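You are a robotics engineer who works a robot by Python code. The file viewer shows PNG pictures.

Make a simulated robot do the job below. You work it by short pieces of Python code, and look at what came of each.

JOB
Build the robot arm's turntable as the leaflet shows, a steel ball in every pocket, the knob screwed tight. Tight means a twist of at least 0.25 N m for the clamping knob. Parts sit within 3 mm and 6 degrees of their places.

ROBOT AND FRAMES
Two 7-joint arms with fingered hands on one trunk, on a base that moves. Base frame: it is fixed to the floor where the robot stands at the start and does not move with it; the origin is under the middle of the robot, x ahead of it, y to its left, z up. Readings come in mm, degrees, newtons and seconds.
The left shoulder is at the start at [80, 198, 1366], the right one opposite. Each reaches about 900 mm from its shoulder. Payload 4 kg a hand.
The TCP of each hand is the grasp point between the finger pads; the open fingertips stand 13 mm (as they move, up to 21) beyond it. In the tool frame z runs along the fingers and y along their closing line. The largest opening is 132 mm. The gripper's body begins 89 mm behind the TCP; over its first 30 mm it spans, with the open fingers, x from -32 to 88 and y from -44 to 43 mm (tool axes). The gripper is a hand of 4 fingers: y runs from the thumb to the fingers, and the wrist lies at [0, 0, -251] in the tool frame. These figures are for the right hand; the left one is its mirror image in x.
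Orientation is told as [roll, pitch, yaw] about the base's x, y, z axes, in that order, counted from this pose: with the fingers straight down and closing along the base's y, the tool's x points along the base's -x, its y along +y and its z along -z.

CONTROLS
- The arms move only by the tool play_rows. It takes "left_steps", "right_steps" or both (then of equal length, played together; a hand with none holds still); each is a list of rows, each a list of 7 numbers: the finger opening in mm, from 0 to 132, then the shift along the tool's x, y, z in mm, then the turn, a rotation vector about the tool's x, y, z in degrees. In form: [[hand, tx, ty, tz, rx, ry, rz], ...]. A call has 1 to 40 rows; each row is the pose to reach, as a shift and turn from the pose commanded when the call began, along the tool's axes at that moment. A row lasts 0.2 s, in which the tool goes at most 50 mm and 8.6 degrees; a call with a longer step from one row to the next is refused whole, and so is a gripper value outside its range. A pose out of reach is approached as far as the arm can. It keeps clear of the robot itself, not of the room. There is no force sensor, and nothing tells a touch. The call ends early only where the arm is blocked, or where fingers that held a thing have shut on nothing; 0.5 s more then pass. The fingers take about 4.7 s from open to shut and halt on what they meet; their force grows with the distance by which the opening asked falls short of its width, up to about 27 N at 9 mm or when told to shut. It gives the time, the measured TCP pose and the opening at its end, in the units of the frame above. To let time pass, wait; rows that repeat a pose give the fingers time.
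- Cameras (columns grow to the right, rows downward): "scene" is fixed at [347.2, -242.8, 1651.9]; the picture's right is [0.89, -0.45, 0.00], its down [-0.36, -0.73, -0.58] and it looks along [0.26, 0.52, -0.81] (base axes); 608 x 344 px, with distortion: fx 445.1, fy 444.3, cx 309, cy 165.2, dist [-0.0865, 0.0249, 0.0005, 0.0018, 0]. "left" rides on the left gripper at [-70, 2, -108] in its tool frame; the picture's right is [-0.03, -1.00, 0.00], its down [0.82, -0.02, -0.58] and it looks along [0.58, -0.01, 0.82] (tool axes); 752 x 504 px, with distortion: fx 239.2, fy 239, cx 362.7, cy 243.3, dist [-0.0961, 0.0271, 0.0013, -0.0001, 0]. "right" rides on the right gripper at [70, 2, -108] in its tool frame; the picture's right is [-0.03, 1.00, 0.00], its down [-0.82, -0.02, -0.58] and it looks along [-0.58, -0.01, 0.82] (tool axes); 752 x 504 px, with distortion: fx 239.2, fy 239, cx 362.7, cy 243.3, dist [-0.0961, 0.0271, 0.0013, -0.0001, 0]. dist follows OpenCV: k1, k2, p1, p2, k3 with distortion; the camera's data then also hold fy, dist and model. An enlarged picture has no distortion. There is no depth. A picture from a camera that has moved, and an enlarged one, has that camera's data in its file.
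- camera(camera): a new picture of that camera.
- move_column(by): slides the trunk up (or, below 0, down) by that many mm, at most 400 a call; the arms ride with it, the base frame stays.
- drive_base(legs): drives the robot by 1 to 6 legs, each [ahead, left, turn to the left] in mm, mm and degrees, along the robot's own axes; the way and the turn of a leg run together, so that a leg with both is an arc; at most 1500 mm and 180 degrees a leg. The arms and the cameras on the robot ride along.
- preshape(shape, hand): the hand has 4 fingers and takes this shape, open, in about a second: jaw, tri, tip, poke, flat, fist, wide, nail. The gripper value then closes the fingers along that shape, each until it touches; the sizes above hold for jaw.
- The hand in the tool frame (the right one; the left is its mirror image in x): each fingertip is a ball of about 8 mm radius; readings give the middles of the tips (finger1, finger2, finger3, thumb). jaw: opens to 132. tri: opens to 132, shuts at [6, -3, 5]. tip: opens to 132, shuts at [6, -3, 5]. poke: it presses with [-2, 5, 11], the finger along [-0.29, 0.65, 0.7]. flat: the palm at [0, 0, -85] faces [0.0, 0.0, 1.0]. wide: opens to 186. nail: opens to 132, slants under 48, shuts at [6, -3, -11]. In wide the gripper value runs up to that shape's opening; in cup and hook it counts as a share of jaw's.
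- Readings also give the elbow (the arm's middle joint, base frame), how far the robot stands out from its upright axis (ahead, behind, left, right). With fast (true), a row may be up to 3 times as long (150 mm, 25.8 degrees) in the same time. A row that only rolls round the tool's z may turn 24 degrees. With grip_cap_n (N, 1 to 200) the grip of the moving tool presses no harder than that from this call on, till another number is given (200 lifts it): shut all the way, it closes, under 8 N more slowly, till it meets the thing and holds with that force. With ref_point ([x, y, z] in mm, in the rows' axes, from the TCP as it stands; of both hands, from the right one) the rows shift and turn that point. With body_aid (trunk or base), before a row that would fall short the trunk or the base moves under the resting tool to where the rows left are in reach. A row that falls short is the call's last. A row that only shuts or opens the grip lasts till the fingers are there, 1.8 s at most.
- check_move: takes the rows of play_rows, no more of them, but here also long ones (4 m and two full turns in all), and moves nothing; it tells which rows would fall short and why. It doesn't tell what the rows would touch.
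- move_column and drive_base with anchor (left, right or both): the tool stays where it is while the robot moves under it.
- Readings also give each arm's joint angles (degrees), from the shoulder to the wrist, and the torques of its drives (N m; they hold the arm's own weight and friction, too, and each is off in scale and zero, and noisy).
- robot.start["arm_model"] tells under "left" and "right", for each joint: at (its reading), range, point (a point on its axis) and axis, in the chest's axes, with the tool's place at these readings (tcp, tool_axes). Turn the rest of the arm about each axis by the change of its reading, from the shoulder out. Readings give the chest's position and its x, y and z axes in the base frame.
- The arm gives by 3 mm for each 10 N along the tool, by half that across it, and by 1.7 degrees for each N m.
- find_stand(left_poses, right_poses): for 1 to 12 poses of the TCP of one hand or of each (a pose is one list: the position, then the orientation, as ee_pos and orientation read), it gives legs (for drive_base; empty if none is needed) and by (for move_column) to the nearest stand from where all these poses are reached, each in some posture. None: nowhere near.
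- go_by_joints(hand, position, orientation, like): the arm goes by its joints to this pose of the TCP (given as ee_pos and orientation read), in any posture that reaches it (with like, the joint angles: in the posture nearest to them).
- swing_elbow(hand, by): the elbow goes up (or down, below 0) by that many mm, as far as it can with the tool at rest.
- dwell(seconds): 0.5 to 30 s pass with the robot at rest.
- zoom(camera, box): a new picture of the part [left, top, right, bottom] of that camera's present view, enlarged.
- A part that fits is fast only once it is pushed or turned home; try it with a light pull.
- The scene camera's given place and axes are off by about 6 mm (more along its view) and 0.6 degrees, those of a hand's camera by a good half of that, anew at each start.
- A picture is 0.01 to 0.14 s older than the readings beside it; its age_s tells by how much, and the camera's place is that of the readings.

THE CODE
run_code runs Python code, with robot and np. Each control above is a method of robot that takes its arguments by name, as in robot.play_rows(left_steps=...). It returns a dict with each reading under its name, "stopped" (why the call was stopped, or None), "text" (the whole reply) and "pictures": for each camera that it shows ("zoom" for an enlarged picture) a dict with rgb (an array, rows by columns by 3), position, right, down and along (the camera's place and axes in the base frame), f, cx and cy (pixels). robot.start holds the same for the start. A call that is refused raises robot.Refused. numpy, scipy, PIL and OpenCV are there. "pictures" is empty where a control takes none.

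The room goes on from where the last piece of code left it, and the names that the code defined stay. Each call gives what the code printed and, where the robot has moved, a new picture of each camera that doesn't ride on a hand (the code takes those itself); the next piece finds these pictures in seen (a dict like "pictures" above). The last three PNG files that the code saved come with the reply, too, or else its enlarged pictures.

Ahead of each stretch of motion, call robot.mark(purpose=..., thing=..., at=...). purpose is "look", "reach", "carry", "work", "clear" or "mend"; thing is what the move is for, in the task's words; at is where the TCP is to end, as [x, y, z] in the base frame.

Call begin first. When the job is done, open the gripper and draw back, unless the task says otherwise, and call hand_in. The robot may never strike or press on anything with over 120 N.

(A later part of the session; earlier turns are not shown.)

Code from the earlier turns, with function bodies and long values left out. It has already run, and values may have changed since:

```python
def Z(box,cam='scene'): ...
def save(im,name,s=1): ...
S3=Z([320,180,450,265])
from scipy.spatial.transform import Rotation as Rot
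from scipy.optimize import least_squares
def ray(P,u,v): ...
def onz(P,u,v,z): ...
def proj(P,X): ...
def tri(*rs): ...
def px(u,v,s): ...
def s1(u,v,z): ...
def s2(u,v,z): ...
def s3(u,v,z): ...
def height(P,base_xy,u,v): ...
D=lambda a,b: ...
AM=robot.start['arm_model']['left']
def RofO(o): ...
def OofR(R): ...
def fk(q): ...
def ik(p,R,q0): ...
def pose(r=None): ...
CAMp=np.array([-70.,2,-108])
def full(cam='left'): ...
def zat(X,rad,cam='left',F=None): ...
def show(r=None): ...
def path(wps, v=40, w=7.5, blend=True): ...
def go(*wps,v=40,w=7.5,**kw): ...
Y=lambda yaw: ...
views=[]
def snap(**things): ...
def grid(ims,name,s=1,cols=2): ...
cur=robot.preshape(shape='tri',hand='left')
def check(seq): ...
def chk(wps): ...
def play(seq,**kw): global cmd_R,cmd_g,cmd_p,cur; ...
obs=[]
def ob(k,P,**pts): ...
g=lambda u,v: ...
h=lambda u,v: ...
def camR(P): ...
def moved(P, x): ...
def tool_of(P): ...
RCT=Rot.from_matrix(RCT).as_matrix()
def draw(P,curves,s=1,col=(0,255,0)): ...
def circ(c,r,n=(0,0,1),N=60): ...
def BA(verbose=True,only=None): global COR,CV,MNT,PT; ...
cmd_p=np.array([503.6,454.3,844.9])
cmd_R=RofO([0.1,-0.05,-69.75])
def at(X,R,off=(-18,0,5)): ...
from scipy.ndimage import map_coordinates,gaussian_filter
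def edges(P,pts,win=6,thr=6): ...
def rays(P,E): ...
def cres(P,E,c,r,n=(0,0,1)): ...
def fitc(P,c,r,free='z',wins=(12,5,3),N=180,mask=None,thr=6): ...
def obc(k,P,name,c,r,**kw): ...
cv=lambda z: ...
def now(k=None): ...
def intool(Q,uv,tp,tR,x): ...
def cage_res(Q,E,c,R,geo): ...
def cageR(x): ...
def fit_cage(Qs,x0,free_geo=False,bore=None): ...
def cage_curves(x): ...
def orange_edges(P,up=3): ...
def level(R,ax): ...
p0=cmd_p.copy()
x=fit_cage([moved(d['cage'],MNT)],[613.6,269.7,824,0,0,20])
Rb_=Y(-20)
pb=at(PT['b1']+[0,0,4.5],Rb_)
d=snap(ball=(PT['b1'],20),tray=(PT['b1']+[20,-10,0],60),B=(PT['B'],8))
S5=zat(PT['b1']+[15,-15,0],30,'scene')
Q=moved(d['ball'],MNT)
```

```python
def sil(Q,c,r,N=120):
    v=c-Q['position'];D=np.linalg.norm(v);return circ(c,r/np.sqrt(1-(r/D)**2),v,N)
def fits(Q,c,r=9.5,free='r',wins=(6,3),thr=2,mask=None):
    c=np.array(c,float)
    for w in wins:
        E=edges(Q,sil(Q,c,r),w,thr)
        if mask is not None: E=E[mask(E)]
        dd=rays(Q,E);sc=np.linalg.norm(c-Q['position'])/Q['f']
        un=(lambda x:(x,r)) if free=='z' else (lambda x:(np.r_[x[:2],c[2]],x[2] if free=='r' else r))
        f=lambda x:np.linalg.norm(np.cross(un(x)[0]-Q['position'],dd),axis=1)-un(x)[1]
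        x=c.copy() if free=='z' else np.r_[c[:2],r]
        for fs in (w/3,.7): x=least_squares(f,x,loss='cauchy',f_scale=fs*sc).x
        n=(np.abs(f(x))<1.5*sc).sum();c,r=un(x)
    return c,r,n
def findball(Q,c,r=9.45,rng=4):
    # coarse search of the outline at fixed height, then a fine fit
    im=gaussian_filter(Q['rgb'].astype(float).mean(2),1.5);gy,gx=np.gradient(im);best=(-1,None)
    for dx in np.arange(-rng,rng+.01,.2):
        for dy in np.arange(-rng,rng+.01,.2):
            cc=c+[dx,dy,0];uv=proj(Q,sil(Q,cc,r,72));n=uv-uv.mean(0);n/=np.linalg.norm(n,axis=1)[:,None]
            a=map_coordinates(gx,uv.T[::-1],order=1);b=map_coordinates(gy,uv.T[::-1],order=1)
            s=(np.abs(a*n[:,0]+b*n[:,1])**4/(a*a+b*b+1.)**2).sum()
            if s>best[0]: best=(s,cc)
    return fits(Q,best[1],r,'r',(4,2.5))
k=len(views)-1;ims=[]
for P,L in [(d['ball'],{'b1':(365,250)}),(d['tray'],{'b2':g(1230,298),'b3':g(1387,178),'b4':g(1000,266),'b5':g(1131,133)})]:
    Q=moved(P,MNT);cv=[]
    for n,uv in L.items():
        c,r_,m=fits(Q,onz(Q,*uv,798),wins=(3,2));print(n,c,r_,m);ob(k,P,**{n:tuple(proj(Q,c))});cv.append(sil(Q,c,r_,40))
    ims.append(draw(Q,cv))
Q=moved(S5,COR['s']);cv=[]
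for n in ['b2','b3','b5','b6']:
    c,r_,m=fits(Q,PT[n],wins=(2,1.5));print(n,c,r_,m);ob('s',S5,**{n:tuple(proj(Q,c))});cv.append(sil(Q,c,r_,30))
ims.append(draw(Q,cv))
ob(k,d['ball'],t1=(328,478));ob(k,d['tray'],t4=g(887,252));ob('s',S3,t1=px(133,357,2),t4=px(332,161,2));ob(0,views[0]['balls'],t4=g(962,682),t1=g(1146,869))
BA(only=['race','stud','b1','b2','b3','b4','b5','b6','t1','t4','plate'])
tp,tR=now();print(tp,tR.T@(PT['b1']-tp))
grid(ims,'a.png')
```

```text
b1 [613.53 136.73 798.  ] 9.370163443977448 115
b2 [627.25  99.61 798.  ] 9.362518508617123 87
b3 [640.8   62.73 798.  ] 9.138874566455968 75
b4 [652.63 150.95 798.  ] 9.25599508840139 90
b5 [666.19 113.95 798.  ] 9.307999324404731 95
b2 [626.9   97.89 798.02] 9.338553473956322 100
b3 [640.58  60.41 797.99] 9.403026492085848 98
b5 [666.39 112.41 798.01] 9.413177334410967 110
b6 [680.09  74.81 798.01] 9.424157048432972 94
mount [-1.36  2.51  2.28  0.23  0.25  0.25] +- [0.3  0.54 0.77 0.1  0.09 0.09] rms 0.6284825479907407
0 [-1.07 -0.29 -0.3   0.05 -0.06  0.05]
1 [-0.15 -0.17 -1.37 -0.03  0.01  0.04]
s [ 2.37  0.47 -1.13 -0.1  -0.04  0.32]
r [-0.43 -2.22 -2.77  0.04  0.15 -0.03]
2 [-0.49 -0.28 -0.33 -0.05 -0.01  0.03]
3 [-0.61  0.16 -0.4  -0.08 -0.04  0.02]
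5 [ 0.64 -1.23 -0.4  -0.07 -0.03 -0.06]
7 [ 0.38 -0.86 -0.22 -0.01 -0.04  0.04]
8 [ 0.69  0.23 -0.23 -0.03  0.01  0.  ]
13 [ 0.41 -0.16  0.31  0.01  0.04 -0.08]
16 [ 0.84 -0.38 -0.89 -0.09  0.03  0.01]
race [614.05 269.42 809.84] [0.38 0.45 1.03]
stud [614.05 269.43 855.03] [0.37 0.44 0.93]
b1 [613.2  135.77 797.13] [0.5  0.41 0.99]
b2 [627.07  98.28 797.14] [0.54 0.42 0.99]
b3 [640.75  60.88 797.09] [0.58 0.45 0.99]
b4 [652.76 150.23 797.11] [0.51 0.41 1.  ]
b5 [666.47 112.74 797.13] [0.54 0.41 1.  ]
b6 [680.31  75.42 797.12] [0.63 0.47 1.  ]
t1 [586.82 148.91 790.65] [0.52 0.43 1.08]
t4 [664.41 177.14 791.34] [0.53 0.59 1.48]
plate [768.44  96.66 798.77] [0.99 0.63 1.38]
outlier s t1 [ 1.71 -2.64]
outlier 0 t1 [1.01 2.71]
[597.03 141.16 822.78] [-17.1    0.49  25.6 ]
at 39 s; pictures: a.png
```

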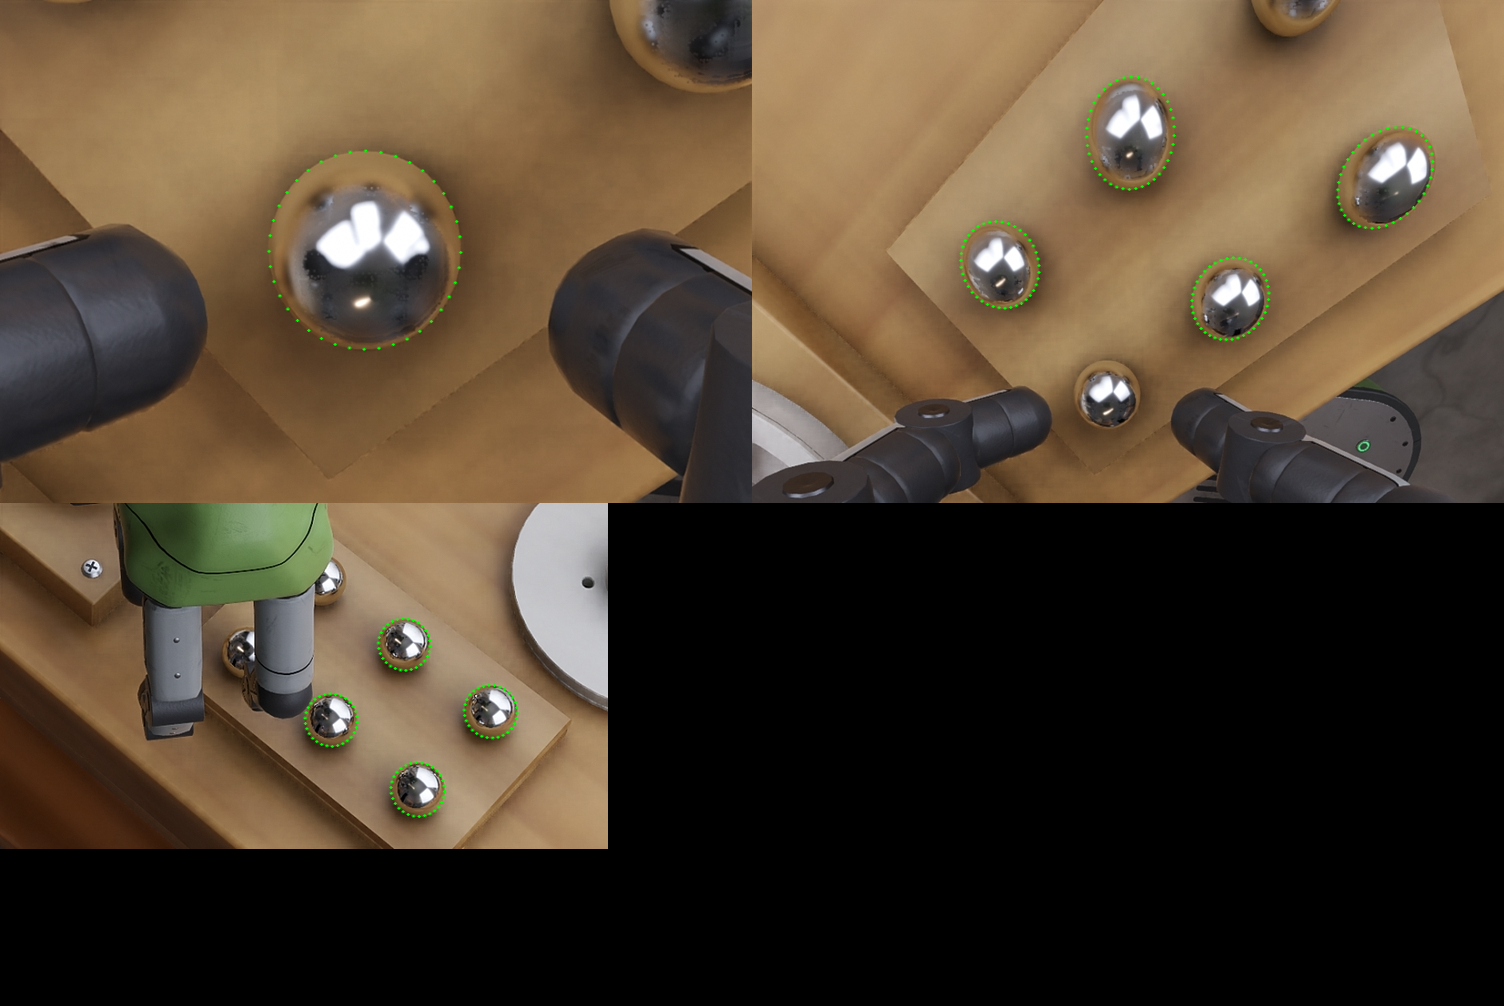

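```python
obs[:]=[o for o in obs if not(o[2]=='t1' and o[0]==0)]
dp=PT['b1']-(tp+tR@[-18.2,0,9.3]);print(dp)
go((cmd_p+dp,cmd_R,30,6),grip_cap_n=5)
def ballnow(guess_t=None,X=None,pic='a.png'):
    d=snap(ball=(cmd_p+cmd_R@[-18,0,12],20));Q=moved(d['ball'],MNT);tp,tR=tool_of(d['ball'])
    c0=X if X is not None else tp+tR@guess_t
    c,r_,m=findball(Q,c0);c2=Q['position']+(c-Q['position'])*9.42/r_
    print('ball in tool',tR.T@(c2-tp),'r',round(r_,2),m,'at given z',tR.T@(c-tp),'tcp',tp)
    d['drawn']=draw(Q,[sil(Q,c,r_,40)]);return tR.T@(c2-tp),d
bt,d=ballnow(X=PT['b1']);save(d['drawn'],'a.png',1.5)
```

```text
[ -0.9    0.85 -16.3 ]
t 40.1 pos [595.5, 141.0, 806.0] ori [0.0, 0.3, -20.1] grip 30.0 stopped None | cmd [595.3  143.23 805.22] [  0.   0. -20.]
  tips [[-18.2, 23.2, 4.7], [18.1, 23.3, 4.9], [17.7, -23.5, 5.2], [-18.7, -23.3, 6.1]] 
  q [20.4, -34.6, 55.7, 71.8, 37.4, -113.9, 111.9] tau [0.71, 3.5, 10.74, 5.61, 0.05, -0.04, -0.04]
ball in tool [-19.81   0.25   8.77] r 9.49 119 at given z [-19.45   0.23   9.66] tcp [595.68 142.54 806.83]
at 40 s; pictures: scene, a.png
```

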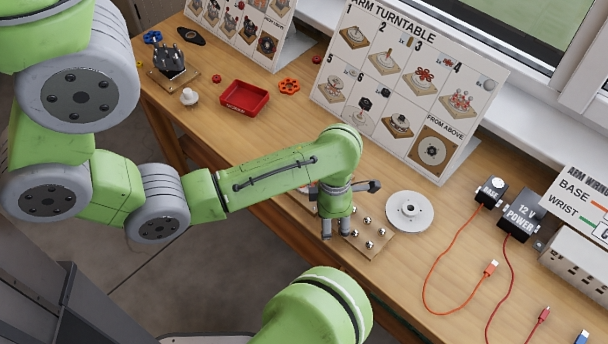

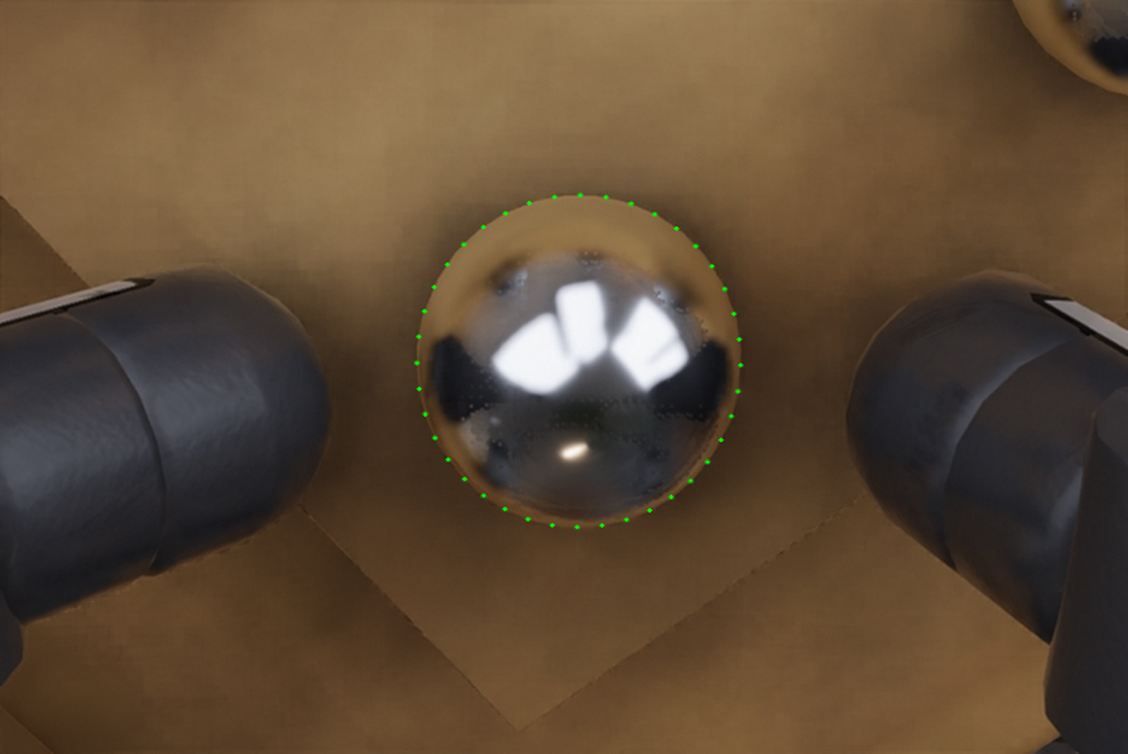

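```python
p1=cmd_p+cmd_R@[-1.3,0.2,1.2]
play([(30,p1,cmd_R),(26,p1,cmd_R),(8,p1,cmd_R)],grip_cap_n=5);show()
bt,d=ballnow(X=PT['b1']);save(d['drawn'],'a.png',1.5)
```

```text
t 41.9 pos [596.1, 142.4, 806.4] ori [0.1, 0.2, -20.1] grip 11.6 stopped None | cmd [596.59 142.97 804.02] [  0.   0. -20.]
  tips [[-18.6, 14.4, 4.9], [18.6, 7.9, 3.2], [18.8, -6.3, 3.3], [-19.1, -15.5, 4.7]] 
  q [20.3, -34.3, 55.7, 71.6, 37.4, -113.8, 111.9] tau [1.19, 3.3, 10.33, 5.11, -0.08, -0.04, -0.07]
ball in tool [-18.28   0.06   8.34] r 9.54 83 at given z [-17.67   0.02   9.8 ] tcp [595.78 143.34 806.98]
at 42 s; pictures: scene, a.png
```

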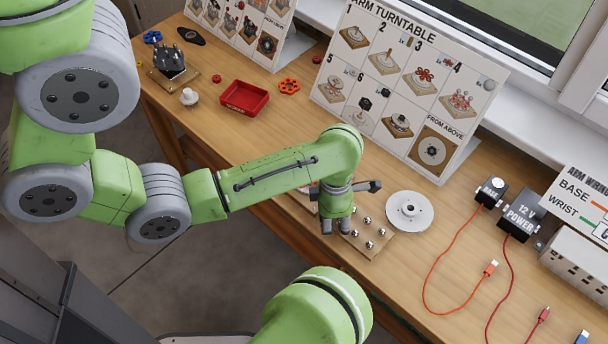

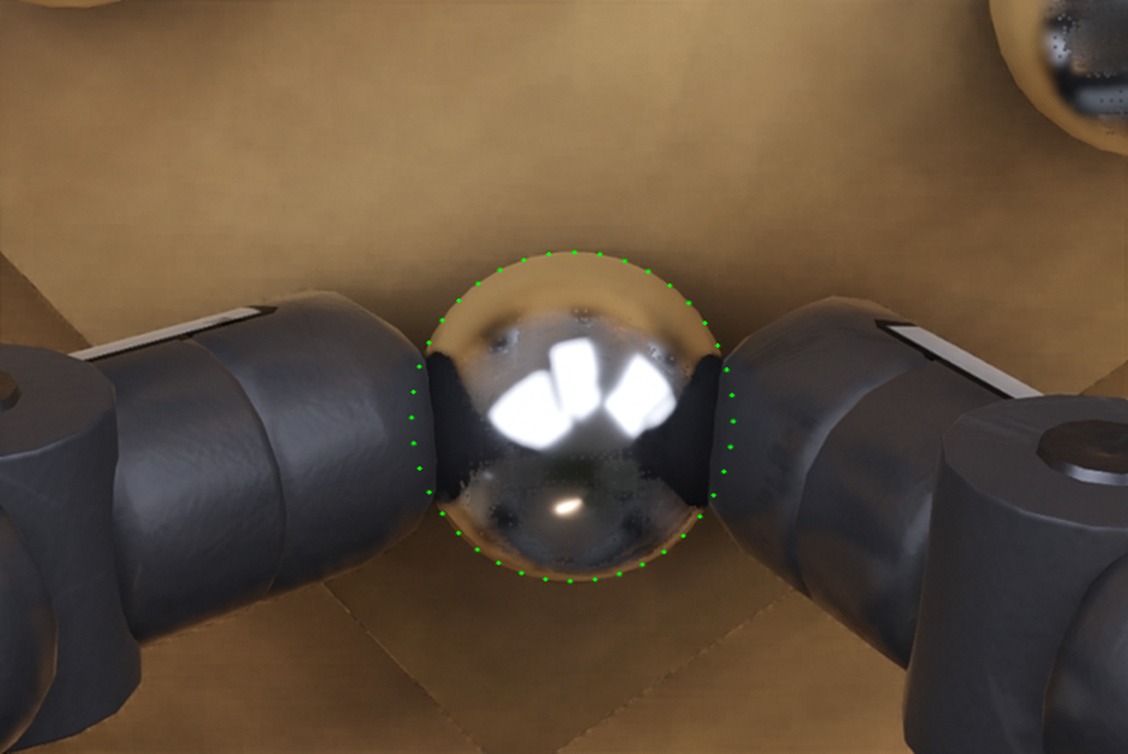

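```python
CC=np.array([613.7,269.7]);al=18.3
def pocket(a,z=0): return np.r_[CC+37.9*np.array([np.cos(np.radians(a)),np.sin(np.radians(a))]),z]
robot.mark(purpose='carry',thing='steel ball 1',at=at(pocket(198.3,822),Y(0),(-18,0,9)).tolist())
go((cmd_p+[0,0,8],cmd_R,8,5))
bt,d=ballnow(guess_t=np.array([-18,0,10]));save(d['drawn'],'a.png',1.5)
```

```text
t 42.9 pos [596.9, 141.4, 812.4] ori [0.1, 0.3, -20.1] grip 11.1 stopped None | cmd [596.59 142.97 812.02] [  0.   0. -20.]
  tips [[-18.1, 16.5, 6.0], [18.6, 7.9, 3.2], [18.8, -6.3, 3.3], [-19.1, -15.5, 4.7]] 
  q [20.2, -34.8, 56.7, 71.8, 38.0, -115.0, 112.7] tau [1.01, 4.4, 11.0, 5.2, 0.06, -0.01, -0.04]
ball in tool [-18.23   0.34   8.85] r 9.51 84 at given z [-17.75   0.31  10.  ] tcp [596.79 140.52 811.98]
at 43 s; pictures: scene, a.png
```

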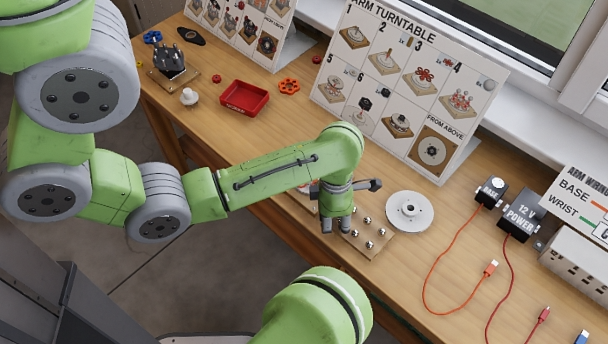

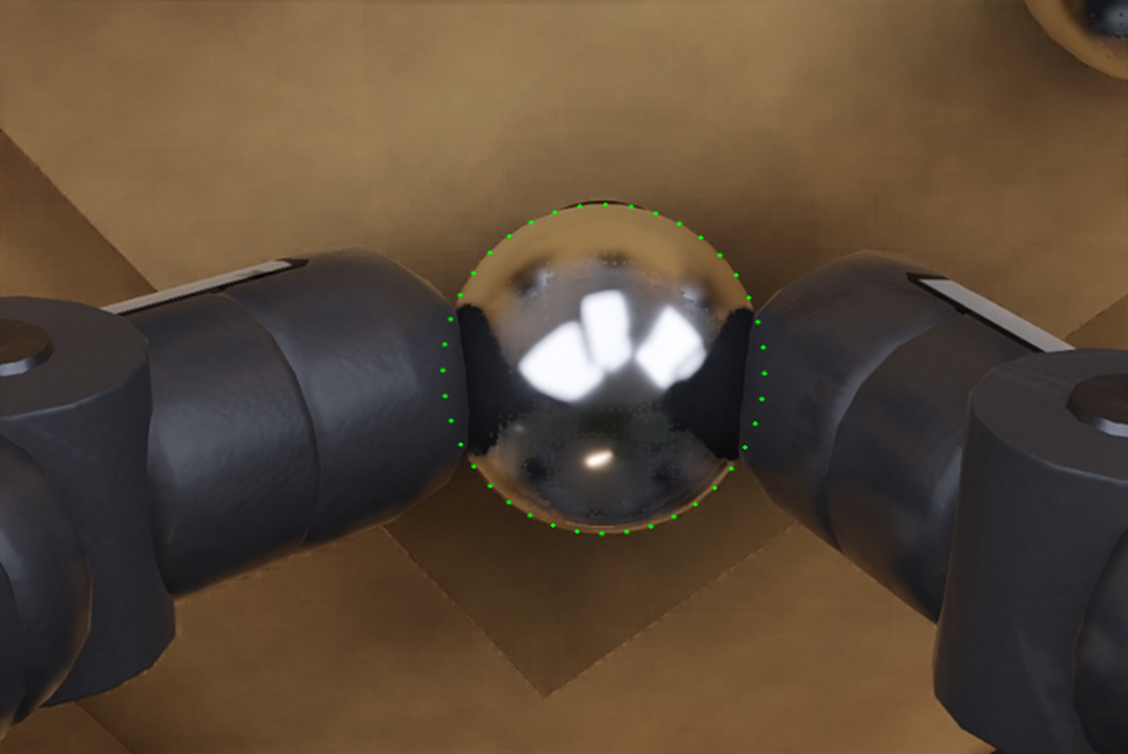

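```python
Rp=Y(0);pp=at(pocket(198.3,822.5),Rp,(-18.2,0.3,8.9))+[0,1.3,-1]
go((cmd_p+[-3,8,38],Y(-18),8,16),(pp+[0,-8,30],Rp,8,28),(pp+[0,0,10],Rp,8,10))
bt,d=ballnow(guess_t=np.array([-18.2,0,9]))
P=zat(np.r_[CC,815],58);Q=moved(P,MNT);x=fit_cage([Q],[*CC,823.3,0,0,al])
tp,tR=tool_of(P);print('ball',tp+tR@bt,'pocket',x[:2]+pocket(180+x[5])[:2]-CC)
grid([d['drawn'],draw(Q,cage_curves(x))],'a.png')
```

```text
EXTRA {'stopped in row 7 (left hand)': "the arm was blocked (arm near the robot's body); the commanded pose is now the measured one"}
Traceback (most recent call last):
  File "code47", line 2, in <module>
    go((cmd_p+[-3,8,38],Y(-18),8,16),(pp+[0,-8,30],Rp,8,28),(pp+[0,0,10],Rp,8,10))
    ~~^^^^^^^^^^^^^^^^^^^^^^^^^^^^^^^^^^^^^^^^^^^^^^^^^^^^^^^^^^^^^^^^^^^^^^^^^^^^
  File "code11", line 45, in go
    play(path(list(wps),v,w),**kw);show()
    ~~~~^^^^^^^^^^^^^^^^^^^^^^^^^^
  File "code17", line 13, in play
    cmd_p,cmd_R=pose();raise RuntimeError(cur['text'])
                       ^^^^^^^^^^^^^^^^^^^^^^^^^^^^^^^
RuntimeError: clock: 44.6
left_ee_pos: [580.5, 190.9, 855.7]
left_orientation: [-0.3, -0.1, -10.7]
left_grip_width: 11.0
left_shape: tri
left_fingertips: [[-18.1, 16.5, 6.0], [18.6, 7.9, 3.2], [18.8, -6.3, 3.3], [-19.1, -15.5, 4.7]]
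left_joint angles: [30.1, -42.8, 65.0, 76.7, 42.8, -122.6, 116.5]
left_joint torques: [1.37, 3.37, 10.7, 5.46, -0.01, 0.09, -0.12]
left_elbow: [273.3, 164.1, 1096.2]
right_ee_pos: [404.0, -149.7, 1015.6]
right_orientation: [0.0, 0.2, -24.7]
right_grip_width: 131.9
right_shape: jaw
right_fingertips: [[17.2, 74.2, 5.7], [-18.0, 73.8, 5.4], [-18.1, -73.5, 5.2], [18.5, -74.1, 5.4]]
right_joint angles: [-33.8, -54.6, 93.4, 79.4, 105.3, 164.5, 49.0]
right_joint torques: [0.11, 3.96, 10.69, 6.39, 0.09, 0.08, -0.1]
right_elbow: [118.9, -193.3, 1153.4]
left joints allow a turn about the tool's z of: [300.0, 0.0]
trunk travel left (down, up): [-770.0, 70.0]
robot x, y, heading: [138.2, 22.1, -25.1]
stands out: [426.0, 275.0, 403.0, 354.0]
chest position: [135.8, 21.0, 1361.6]
chest axes: [[0.9074, -0.4202, -0.0011], [0.4202, 0.9074, -0.0003], [0.0011, -0.0002, 1.0]]
stopped in row 7 (left hand): the arm was blocked (arm near the robot's body); the commanded pose is now the measured one
at 45 s; pictures: scene
```

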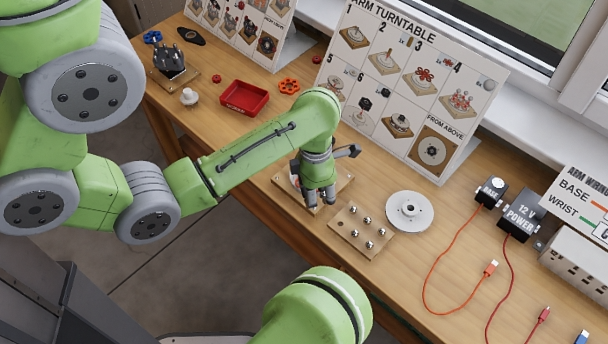

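```python
cmd_g=8
bt,d=ballnow(guess_t=np.array([-18.2,0,9]));grid([d['drawn'],d['full']],'a.png')
q=np.array(cur['left_joint angles']);p_,R_=fk(q)
def elbow(q):
    R=np.eye(3);t=np.zeros(3)
    for i in range(3):
        Ri=Rot.from_rotvec(np.array(AM['axis'][i])*np.radians(q[i]-AM['at'][i])).as_matrix();p=np.array(AM['point'][i]);t=t+R@(p-Ri@p);R=R@Ri
    return R@np.array(AM['point'][3])+t
for q3 in [65,55,45,35,25]:
    def f(x):
        a,b=fk(x);return np.r_[a-p_,200*Rot.from_matrix(b@R_.T).as_rotvec(),x[2]-q3]
    s=least_squares(f,q);print(s.x.round(1),elbow(s.x))
```

```text
ball in tool [-17.67   0.32  10.14] r 9.33 65 at given z [-18.15   0.35   9.  ] tcp [580.36 190.45 854.69]
[  30.1  -42.8   65.    76.7   42.8 -122.6  116.5] [  64.34  188.56 -264.93]
[  30.1  -37.2   55.    84.4   46.  -127.9  119.7] [  65.36  189.15 -282.47]
[  30.1  -31.6   45.    91.7   49.3 -132.8  123. ] [  66.98  190.09 -297.88]
[  30.1  -26.    35.    98.6   52.4 -137.3  126.1] [  68.91  191.2  -311.01]
[  30.1  -20.5   25.   105.1   55.3 -141.2  129.1] [  70.86  192.33 -321.74]
at 45 s; pictures: a.png
```

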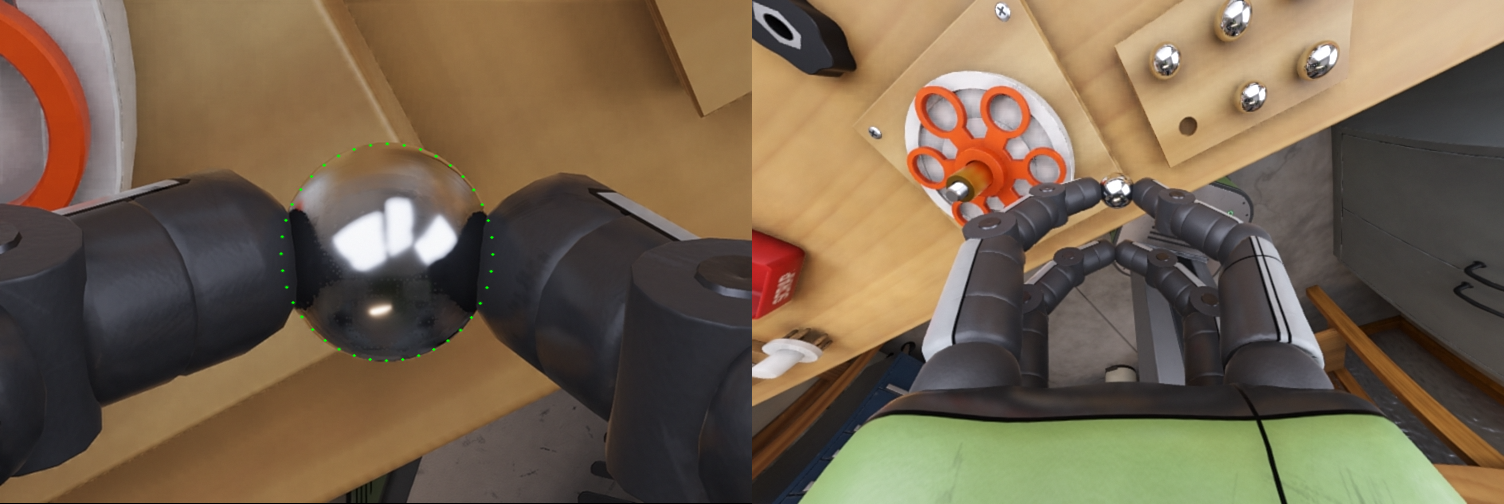

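```python
P=zat(np.r_[CC,815],58);Q=moved(P,MNT);c,_,E=fitc(Q,PT['race'],53.9,'z',wins=(6,3));x=fit_cage([Q],[*CC,823.3,0,0,al]);print('race',c,len(E))
robot.mark(purpose='mend',thing='steel ball 1',at=cmd_p.tolist())
cur=robot.swing_elbow(hand='left',by=-35);show()
cmd_p=(pose()[0]+tool_of(full())[0]+np.array([580.4,190.7,855.2]))/3;cmd_R=pose()[1]
robot.mark(purpose='carry',thing='steel ball 1',at=pp.tolist())
pp=at(pocket(198.3,822.5),Rp,(-18.2,0.3,8.9))
go((pp+[0,-8,28],Rp,8,25),(pp+[0,0,10],Rp,8,10))
bt,d=ballnow(guess_t=np.array([-18.2,0,9]))
P=zat(np.r_[CC,815],58);Q=moved(P,MNT);x=fit_cage([Q],[*CC,823.3,0,0,al])
tp,tR=tool_of(P);print('ball',tp+tR@bt,'pocket',x[:2]+pocket(180+x[5])[:2]-CC)
grid([d['drawn'],draw(Q,cage_curves(x))],'a.png')
```

```text
cage [613.97 269.82 821.4    0.47  -0.03  18.3 ] inl 591 1078
race [613.64 268.25 808.93] 104
t 45.4 pos [580.2, 191.0, 855.6] ori [-0.3, -0.1, -10.7] grip 11.0 stopped None | cmd [580.5 190.9 855.7] [ -0.3  -0.1 -10.7]
  tips [[-18.1, 16.5, 6.0], [18.6, 7.9, 3.2], [18.8, -6.3, 3.3], [-19.1, -15.5, 4.7]] 
  q [30.1, -42.4, 64.4, 77.7, 43.4, -123.7, 117.2] tau [1.23, 3.52, 10.76, 5.45, 0.0, 0.08, -0.09]
EXTRA {'stopped in row 2 (left hand)': "the arm was blocked (arm near the robot's body); the commanded pose is now the measured one"}
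Traceback (most recent call last):
  File "code49", line 7, in <module>
    go((pp+[0,-8,28],Rp,8,25),(pp+[0,0,10],Rp,8,10))
    ~~^^^^^^^^^^^^^^^^^^^^^^^^^^^^^^^^^^^^^^^^^^^^^^
  File "code11", line 45, in go
    play(path(list(wps),v,w),**kw);show()
    ~~~~^^^^^^^^^^^^^^^^^^^^^^^^^^
  File "code17", line 13, in play
    cmd_p,cmd_R=pose();raise RuntimeError(cur['text'])
                       ^^^^^^^^^^^^^^^^^^^^^^^^^^^^^^^
RuntimeError: clock: 46.2
left_ee_pos: [580.5, 190.5, 855.6]
left_orientation: [-0.2, -0.1, -10.5]
left_grip_width: 11.0
left_shape: tri
left_fingertips: [[-18.1, 16.5, 6.0], [18.6, 7.9, 3.2], [18.8, -6.3, 3.3], [-19.1, -15.5, 4.7]]
left_joint angles: [30.3, -42.5, 64.6, 77.6, 43.5, -123.9, 117.4]
left_joint torques: [0.86, 3.43, 10.52, 5.27, -0.09, 0.14, -0.05]
left_elbow: [273.1, 164.6, 1093.5]
right_ee_pos: [403.8, -149.5, 1015.7]
right_orientation: [0.0, 0.2, -24.7]
right_grip_width: 131.9
right_shape: jaw
right_fingertips: [[17.2, 74.2, 5.7], [-18.0, 73.8, 5.4], [-18.1, -73.5, 5.2], [18.5, -74.1, 5.4]]
right_joint angles: [-33.8, -55.1, 94.4, 78.9, 105.0, 164.8, 48.7]
right_joint torques: [0.29, 3.81, 10.67, 6.05, 0.1, 0.05, -0.06]
right_elbow: [118.9, -193.3, 1153.4]
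left joints allow a turn about the tool's z of: [300.0, 0.0]
trunk travel left (down, up): [-767.0, 73.0]
robot x, y, heading: [138.2, 22.1, -25.1]
stands out: [425.0, 275.0, 404.0, 354.0]
chest position: [135.5, 20.7, 1358.6]
chest axes: [[0.9074, -0.4202, -0.0008], [0.4202, 0.9074, -0.0004], [0.0009, 0.0, 1.0]]
stopped in row 2 (left hand): the arm was blocked (arm near the robot's body); the commanded pose is now the measured one
at 46 s; pictures: scene, 222_zoom.png
```

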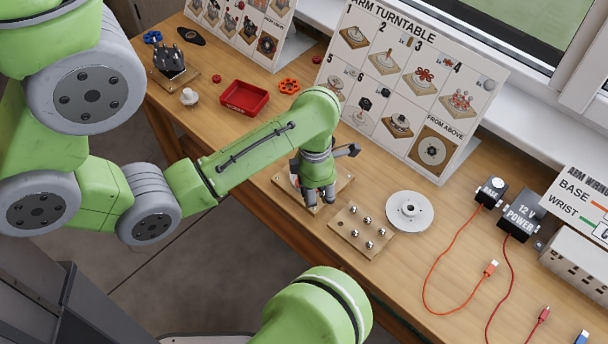

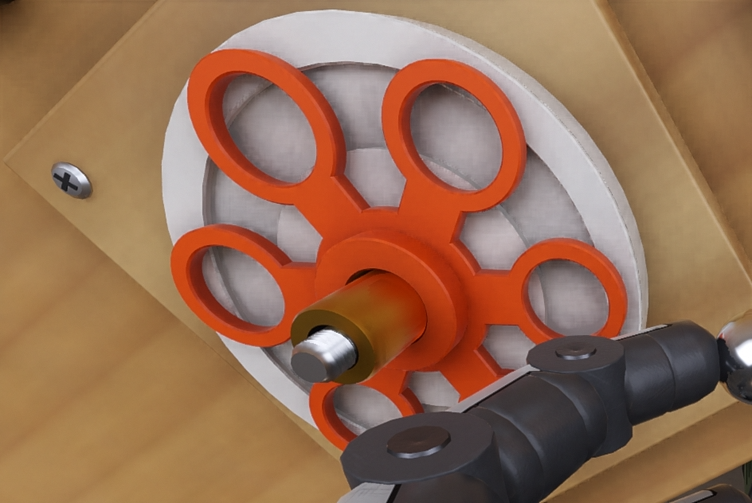

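```python
robot.mark(purpose='mend',thing='steel ball 1',at=cmd_p.tolist())
cur=robot.drive_base(legs=[[-30,-26,0]],anchor='left');print(cur['text'])
cmd_g=8;cmd_p=(pose()[0]+tool_of(full())[0])/2;cmd_R=pose()[1]
bt,d=ballnow(guess_t=np.array([-18.2,0,9]))
P=zat(np.r_[CC,815],58);Q=moved(P,MNT);c,_,E=fitc(Q,PT['race'],53.9,'z',wins=(12,6,3));x=fit_cage([Q],[*CC,823.3,0,0,al]);print('race',c,len(E))
grid([d['drawn'],draw(Q,cage_curves(x)+[circ(c,53.9)])],'a.png')
```

```text
clock: 47.9
left_ee_pos: [582.8, 192.9, 855.2]
left_orientation: [-0.5, -0.1, -10.4]
left_grip_width: 11.0
left_shape: tri
left_fingertips: [[-18.1, 16.5, 6.0], [18.6, 7.9, 3.2], [18.8, -6.3, 3.3], [-19.1, -15.5, 4.7]]
left_joint angles: [31.6, -33.6, 63.7, 69.7, 43.7, -124.1, 116.2]
left_joint torques: [1.0, 4.41, 11.56, 5.71, -0.02, 0.09, -0.08]
left_elbow: [276.5, 156.1, 1090.4]
right_ee_pos: [368.6, -158.5, 1016.0]
right_orientation: [-0.1, 0.2, -24.7]
right_grip_width: 131.9
right_shape: jaw
right_fingertips: [[17.2, 74.2, 5.7], [-18.0, 73.8, 5.4], [-18.1, -73.5, 5.2], [18.5, -74.1, 5.4]]
right_joint angles: [-33.8, -55.1, 94.4, 78.9, 105.0, 164.8, 48.7]
right_joint torques: [0.22, 3.87, 10.86, 5.92, 0.03, 0.11, -0.12]
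right_elbow: [84.3, -203.4, 1153.2]
trunk travel left (down, up): [-767.0, 73.0]
robot x, y, heading: [100.2, 6.3, -24.7]
stands out: [456.0, 275.0, 431.0, 354.0]
chest position: [100.6, 10.2, 1357.8]
chest axes: [[0.9074, -0.4202, -0.0016], [0.4202, 0.9074, -0.001], [0.0019, 0.0003, 1.0]]
ball in tool [-17.87   0.32   9.73] r 9.36 72 at given z [-18.17   0.34   9.  ] tcp [581.98 193.14 854.19]
cage [614.63 270.35 821.81   0.68  -0.07  18.14] inl 577 1064
race [614.29 268.72 809.63] 101
at 48 s; pictures: scene, a.png
```

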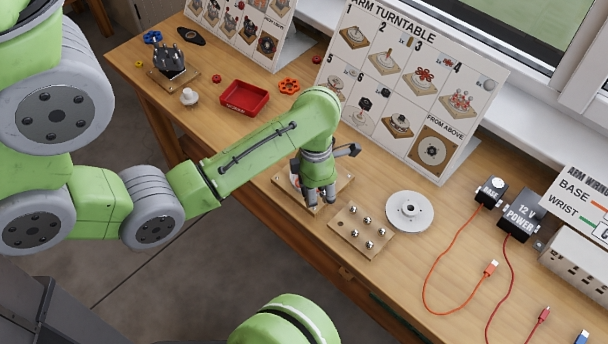

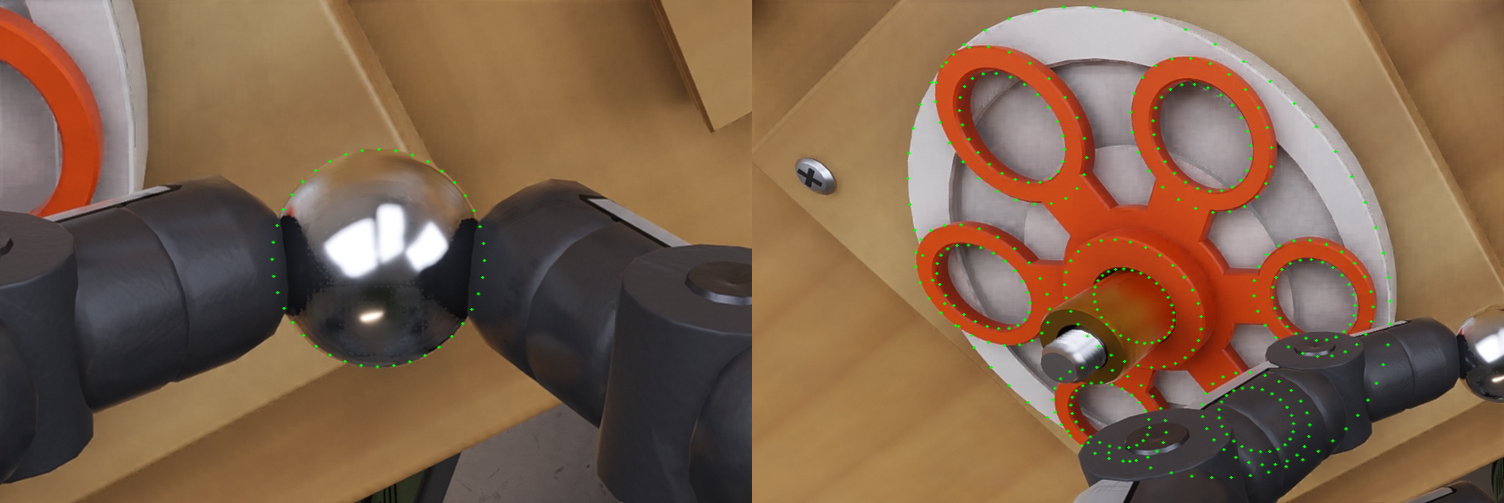

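```python
CC=np.array([614.0,269.9]);al=18.2
pp=at(pocket(180+al,822.5),Rp,(-18.2,0.3,9.2))
robot.mark(purpose='carry',thing='steel ball 1',at=pp.tolist())
go((pp+[0,-8,24],Rp,8,25),(pp+[0,0,9],Rp,8,10))
bt,d=ballnow(guess_t=np.array([-18.2,0,9.2]))
P=zat(np.r_[CC,815],58);Q=moved(P,MNT);x=fit_cage([Q],[*CC,823.3,0,0,al])
tp,tR=tool_of(P);print('ball',tp+tR@bt,'pocket',x[:2]+pocket(180+x[5])[:2]-CC)
grid([d['drawn'],draw(Q,cage_curves(x))],'a.png')
```

```text
t 49.3 pos [559.4, 259.0, 843.8] ori [0.3, 0.1, 0.1] grip 11.0 stopped None | cmd [559.8  257.76 840.7 ] [0. 0. 0.]
  tips [[-18.1, 16.5, 6.0], [18.6, 7.9, 3.2], [18.8, -6.3, 3.3], [-19.1, -15.5, 4.7]] 
  q [43.4, -34.7, 62.2, 70.5, 41.4, -121.2, 113.1] tau [0.95, 4.36, 11.28, 5.83, -0.11, 0.17, -0.11]
ball in tool [-17.45   0.32  10.65] r 9.31 78 at given z [-18.05   0.36   9.2 ] tcp [557.64 259.33 841.83]
cage [613.87 270.36 822.89   0.92  -0.28  18.29] inl 422 1143
ball [575.08 259.75 831.18] pocket [577.88 258.47]
at 49 s; pictures: scene, a.png
```

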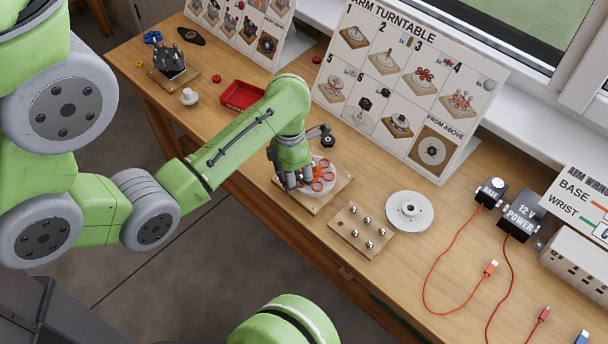

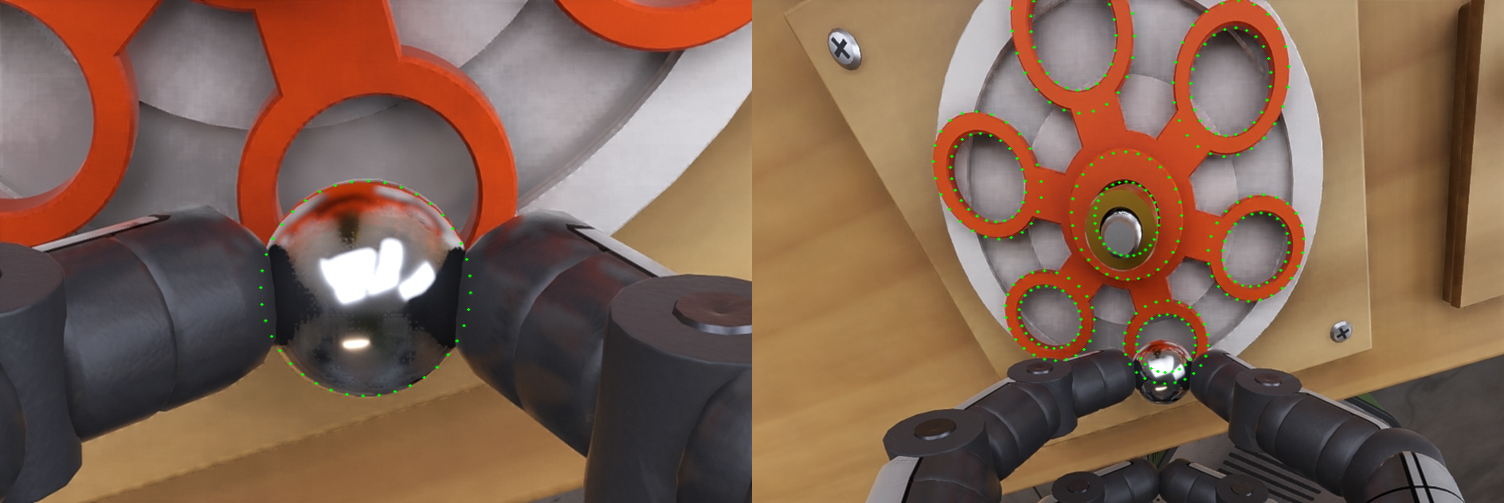

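```python
seq=path([(cmd_p+[2.2,-1.3,-10.5],cmd_R,8,6)]);play(seq+[seq[-1],(29,seq[-1][1],seq[-1][2])]);show()
bt,d=ballnow(X=pocket(180+al,816.8))
P=zat(np.r_[CC,815],58);Q=moved(P,MNT);x=fit_cage([Q],[*CC,823.3,0,0,al])
tp,tR=tool_of(P);print('ball',tp+tR@bt,'pocket',x[:2]+pocket(180+x[5])[:2]-CC)
grid([d['drawn'],P],'a.png');save(zat(np.r_[CC,815],30,'scene')['rgb'],'b.png',1.6)
```

```text
t 51.7 pos [561.6, 257.3, 831.6] ori [0.4, 0.0, 0.1] grip 27.5 stopped None | cmd [562.   256.46 830.2 ] [0. 0. 0.]
  tips [[-17.7, 22.8, 6.4], [18.0, 22.6, 5.1], [17.7, -21.9, 4.9], [-19.3, -23.5, 6.2]] 
  q [43.0, -33.4, 60.5, 69.5, 40.0, -118.9, 112.2] tau [1.16, 4.69, 11.15, 5.36, 0.0, 0.07, -0.09]
ball in tool [-16.46  -0.23  13.42] r 9.5 91 at given z [-16.04  -0.26  14.44] tcp [561.02 258.3  831.23]
cage [614.1  270.31 823.12   0.49  -0.5   18.27] inl 462 1199
ball [577.49 258.14 817.83] pocket [578.11 258.43]
at 52 s; pictures: scene, a.png, b.png
```

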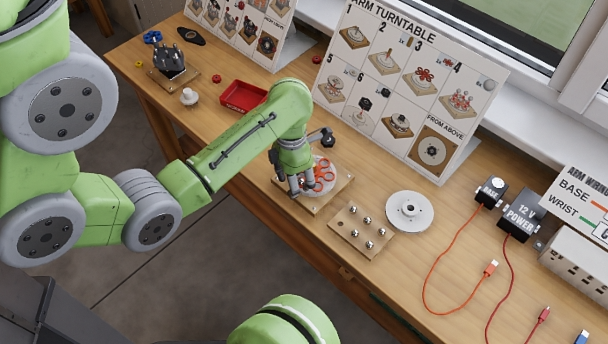

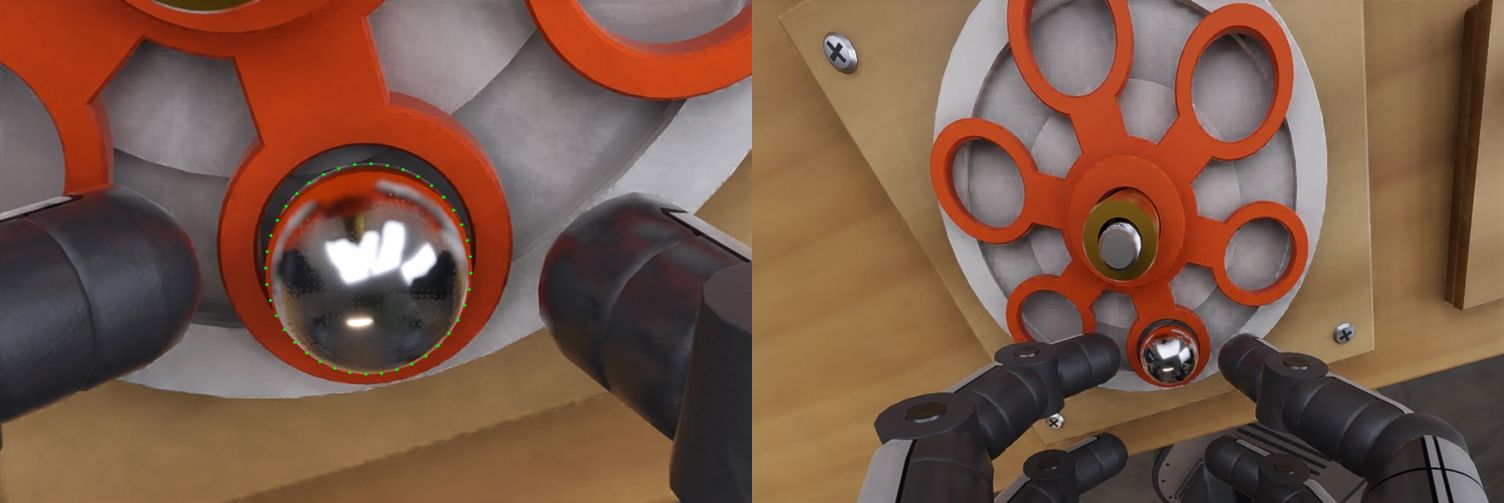

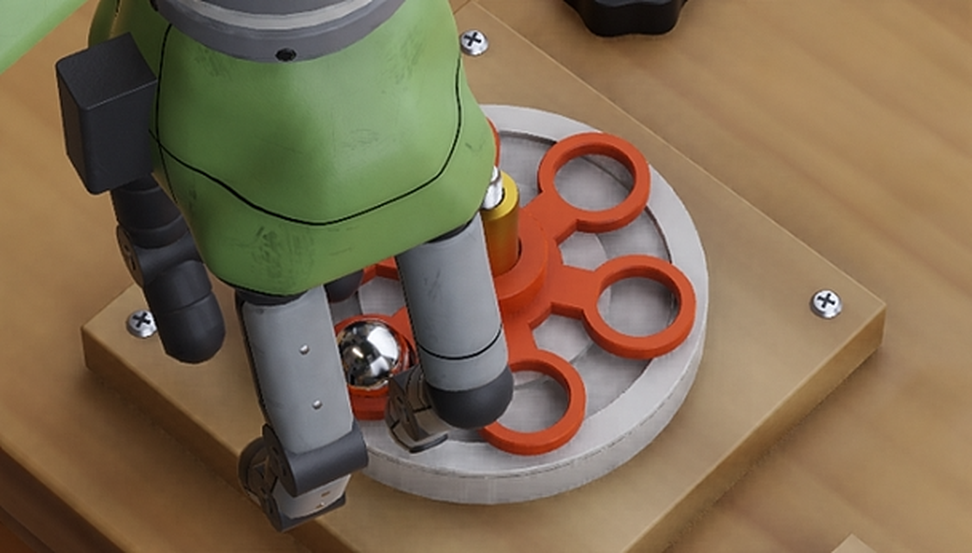

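```python
cmd_p=cmd_p+[-0.6,0.8,1.3];cmd_R=RofO([0.3,0.05,0.1])
BT=np.array([-18.2,0.2,9.2])
def mid(R0,R1,s): return Rot.from_rotvec(Rot.from_matrix(R1@R0.T).as_rotvec()*s).as_matrix()@R0
def reach_ball(n,i,yaw,zc):
    R=Y(yaw);pb=at(PT[n],R,BT);b0=cmd_p+cmd_R@BT;R0=cmd_R
    robot.mark(purpose='reach',thing=f'steel ball {i}',at=pb.tolist())
    def wp(s,z,sr): 
        Rm=mid(R0,R,sr);p=at(b0+(PT[n]-b0)*s,Rm,BT);p[2]=z;return p,Rm
    go((*wp(0,zc,0.03),29,20),(*wp(.5,zc,.5),29,36),(*wp(.97,pb[2]+32,.97),29,36),(pb+[0,0,18],R,29,16),(pb+[0,0,2],R,29,10))
    bt,d=ballnow(X=PT[n]);tp,tR=tool_of(d['ball'])
    Q=moved(d['ball'],MNT);o=tR.T@(Q['position']-tp);zt=np.mean([tp[2],cur['left_ee_pos'][2]])-PT[n][2]
    zt=0.6*zt+0.4*(bt[2]+0.8);b=o+(bt-o)*(zt-o[2])/(bt[2]-o[2]);print('ball',b)
    grid([d['drawn'],d['full']],'a.png');return b
b=reach_ball('b2',2,-30,858)
```

```text
t 54.2 pos [611.1, 104.1, 809.1] ori [-0.3, -0.3, -30.0] grip 28.1 stopped None | cmd [611.21 107.21 808.34] [  0.   0. -30.]
  tips [[-17.7, 22.8, 6.4], [18.0, 22.6, 5.1], [17.7, -21.9, 4.9], [-19.3, -23.5, 6.2]] 
  q [17.1, -23.5, 55.5, 61.9, 38.3, -114.7, 105.8] tau [1.57, 6.58, 11.33, 5.21, -0.05, 0.15, -0.12]
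ball in tool [-17.93   2.92  11.56] r 9.53 120 at given z [-17.36   2.92  12.94] tcp [611.95 104.92 809.99]
ball [-17.59   2.92  12.39]
at 54 s; pictures: scene, a.png
```

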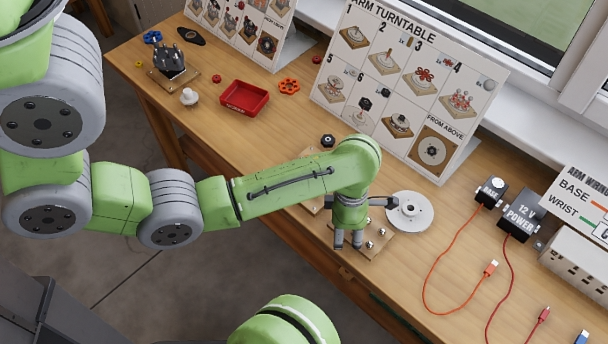

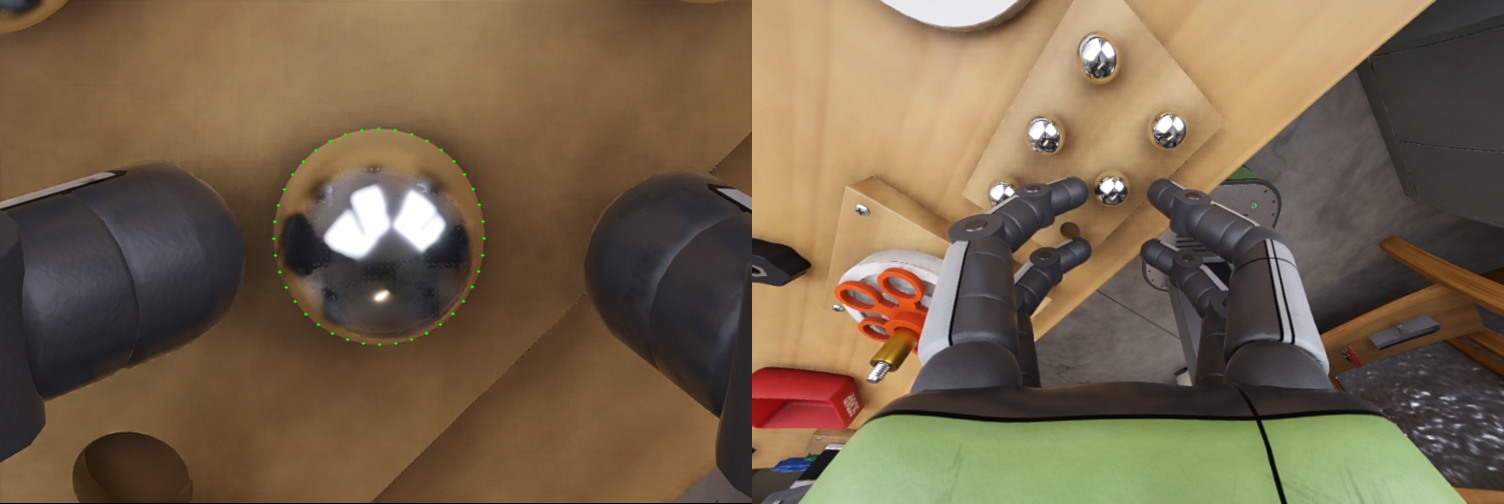

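```python
def grab(b,n):
    p1=cmd_p+cmd_R@(b-[-18.2,0,8.6]);p0=cmd_p
    play([(29,p0+(p1-p0)*[.9,.9,.6],cmd_R),(29,p1,cmd_R),(26,p1,cmd_R),(8,p1,cmd_R)],grip_cap_n=5);show()
    bt,d=ballnow(guess_t=BT);o=CAMp+RCT@MNT[:3];b=o+(bt-o)*(9-o[2])/(bt[2]-o[2])
    ok=abs(b[0]+18.2)<1.3 and abs(b[1])<1.5 and bt[2]<11 and cur['left_fingertips'][0][1]-cur['left_fingertips'][3][1]>27
    print('held',b,ok);return ok,d
def carry_ball(i,a,yaw,zc):
    R=Y(yaw);X=pocket(a,822.3);pp=at(X,R,BT);b0=cmd_p+cmd_R@BT;R0=cmd_R
    robot.mark(purpose='carry',thing=f'steel ball {i}',at=pp.tolist())
    def wp(s,z,sr): 
        Rm=mid(R0,R,sr);p=at(b0+(X-b0)*s,Rm,BT);p[2]=z;return p,Rm
    go((cmd_p+[0,0,8],R0,8,8),(*wp(0.02,838,0.03),8,18),(*wp(.4,zc,.4),8,30),(*wp(.97,zc,.95),8,30),(pp+[0,0,20],R,8,22),(pp+[0,0,2],R,8,10))
    bt,d=ballnow(guess_t=BT);o=CAMp+RCT@MNT[:3];b=o+(bt-o)*(9.4-o[2])/(bt[2]-o[2])
    P=zat(np.r_[CC,815],58);Q=moved(P,MNT);x=fit_cage([Q],[*CC,823.3,0,0,al]);tp,tR=tool_of(P)
    tgt=np.r_[x[:2]+pocket(a-al+x[5])[:2]-CC,822.3];err=tgt-(tp+tR@b);err[2]=831.5-np.mean([tp[2],cur['left_ee_pos'][2]])
    print('to go',err);return err,d,draw(Q,cage_curves(x))
ok,d1=grab(b,'b2')
if ok:
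    err,d,im=carry_ball(2,120+al,-48,882);grid([d1['drawn'],d['drawn'],im],'a.png')
else: save(d1['drawn'],'a.png')
```

```text
t 55.9 pos [612.2, 107.8, 805.1] ori [-0.3, -0.4, -29.9] grip 21.2 stopped None | cmd [612.13 110.04 804.55] [  0.   0. -30.]
  tips [[-18.2, 15.7, 3.5], [18.1, 11.6, 1.9], [17.8, -12.1, 2.4], [-19.3, -16.1, 4.6]] 
  q [17.6, -23.0, 54.7, 61.6, 37.8, -113.7, 104.8] tau [0.9, 5.14, 10.64, 5.03, 0.04, 0.12, -0.09]
ball in tool [-18.54  -0.81   7.01] r 9.6 93 at given z [-17.62  -0.89   9.2 ] tcp [611.23 108.39 804.68]
held [-17.71  -0.88   9.  ] True
t 59.3 pos [573.5, 307.0, 832.2] ori [0.0, -0.2, -48.0] grip 20.1 stopped None | cmd [573.42 308.55 833.5 ] [  0.   0. -48.]
  tips [[-18.2, 15.7, 3.5], [18.1, 11.6, 1.9], [18.2, -11.8, 1.3], [-19.3, -16.1, 4.6]] 
  q [50.4, -23.2, 51.9, 70.6, 42.8, -123.1, 59.2] tau [0.92, 6.0, 11.41, 5.72, -0.07, 0.16, -0.1]
ball in tool [-17.96  -0.72   8.59] r 9.47 72 at given z [-17.7   -0.75   9.2 ] tcp [573.89 307.93 831.91]
cage [614.73 270.45 822.74   0.04  -0.72  18.25] inl 435 1200
to go [ 1.3   1.39 -0.56]
at 59 s; pictures: scene, a.png
```

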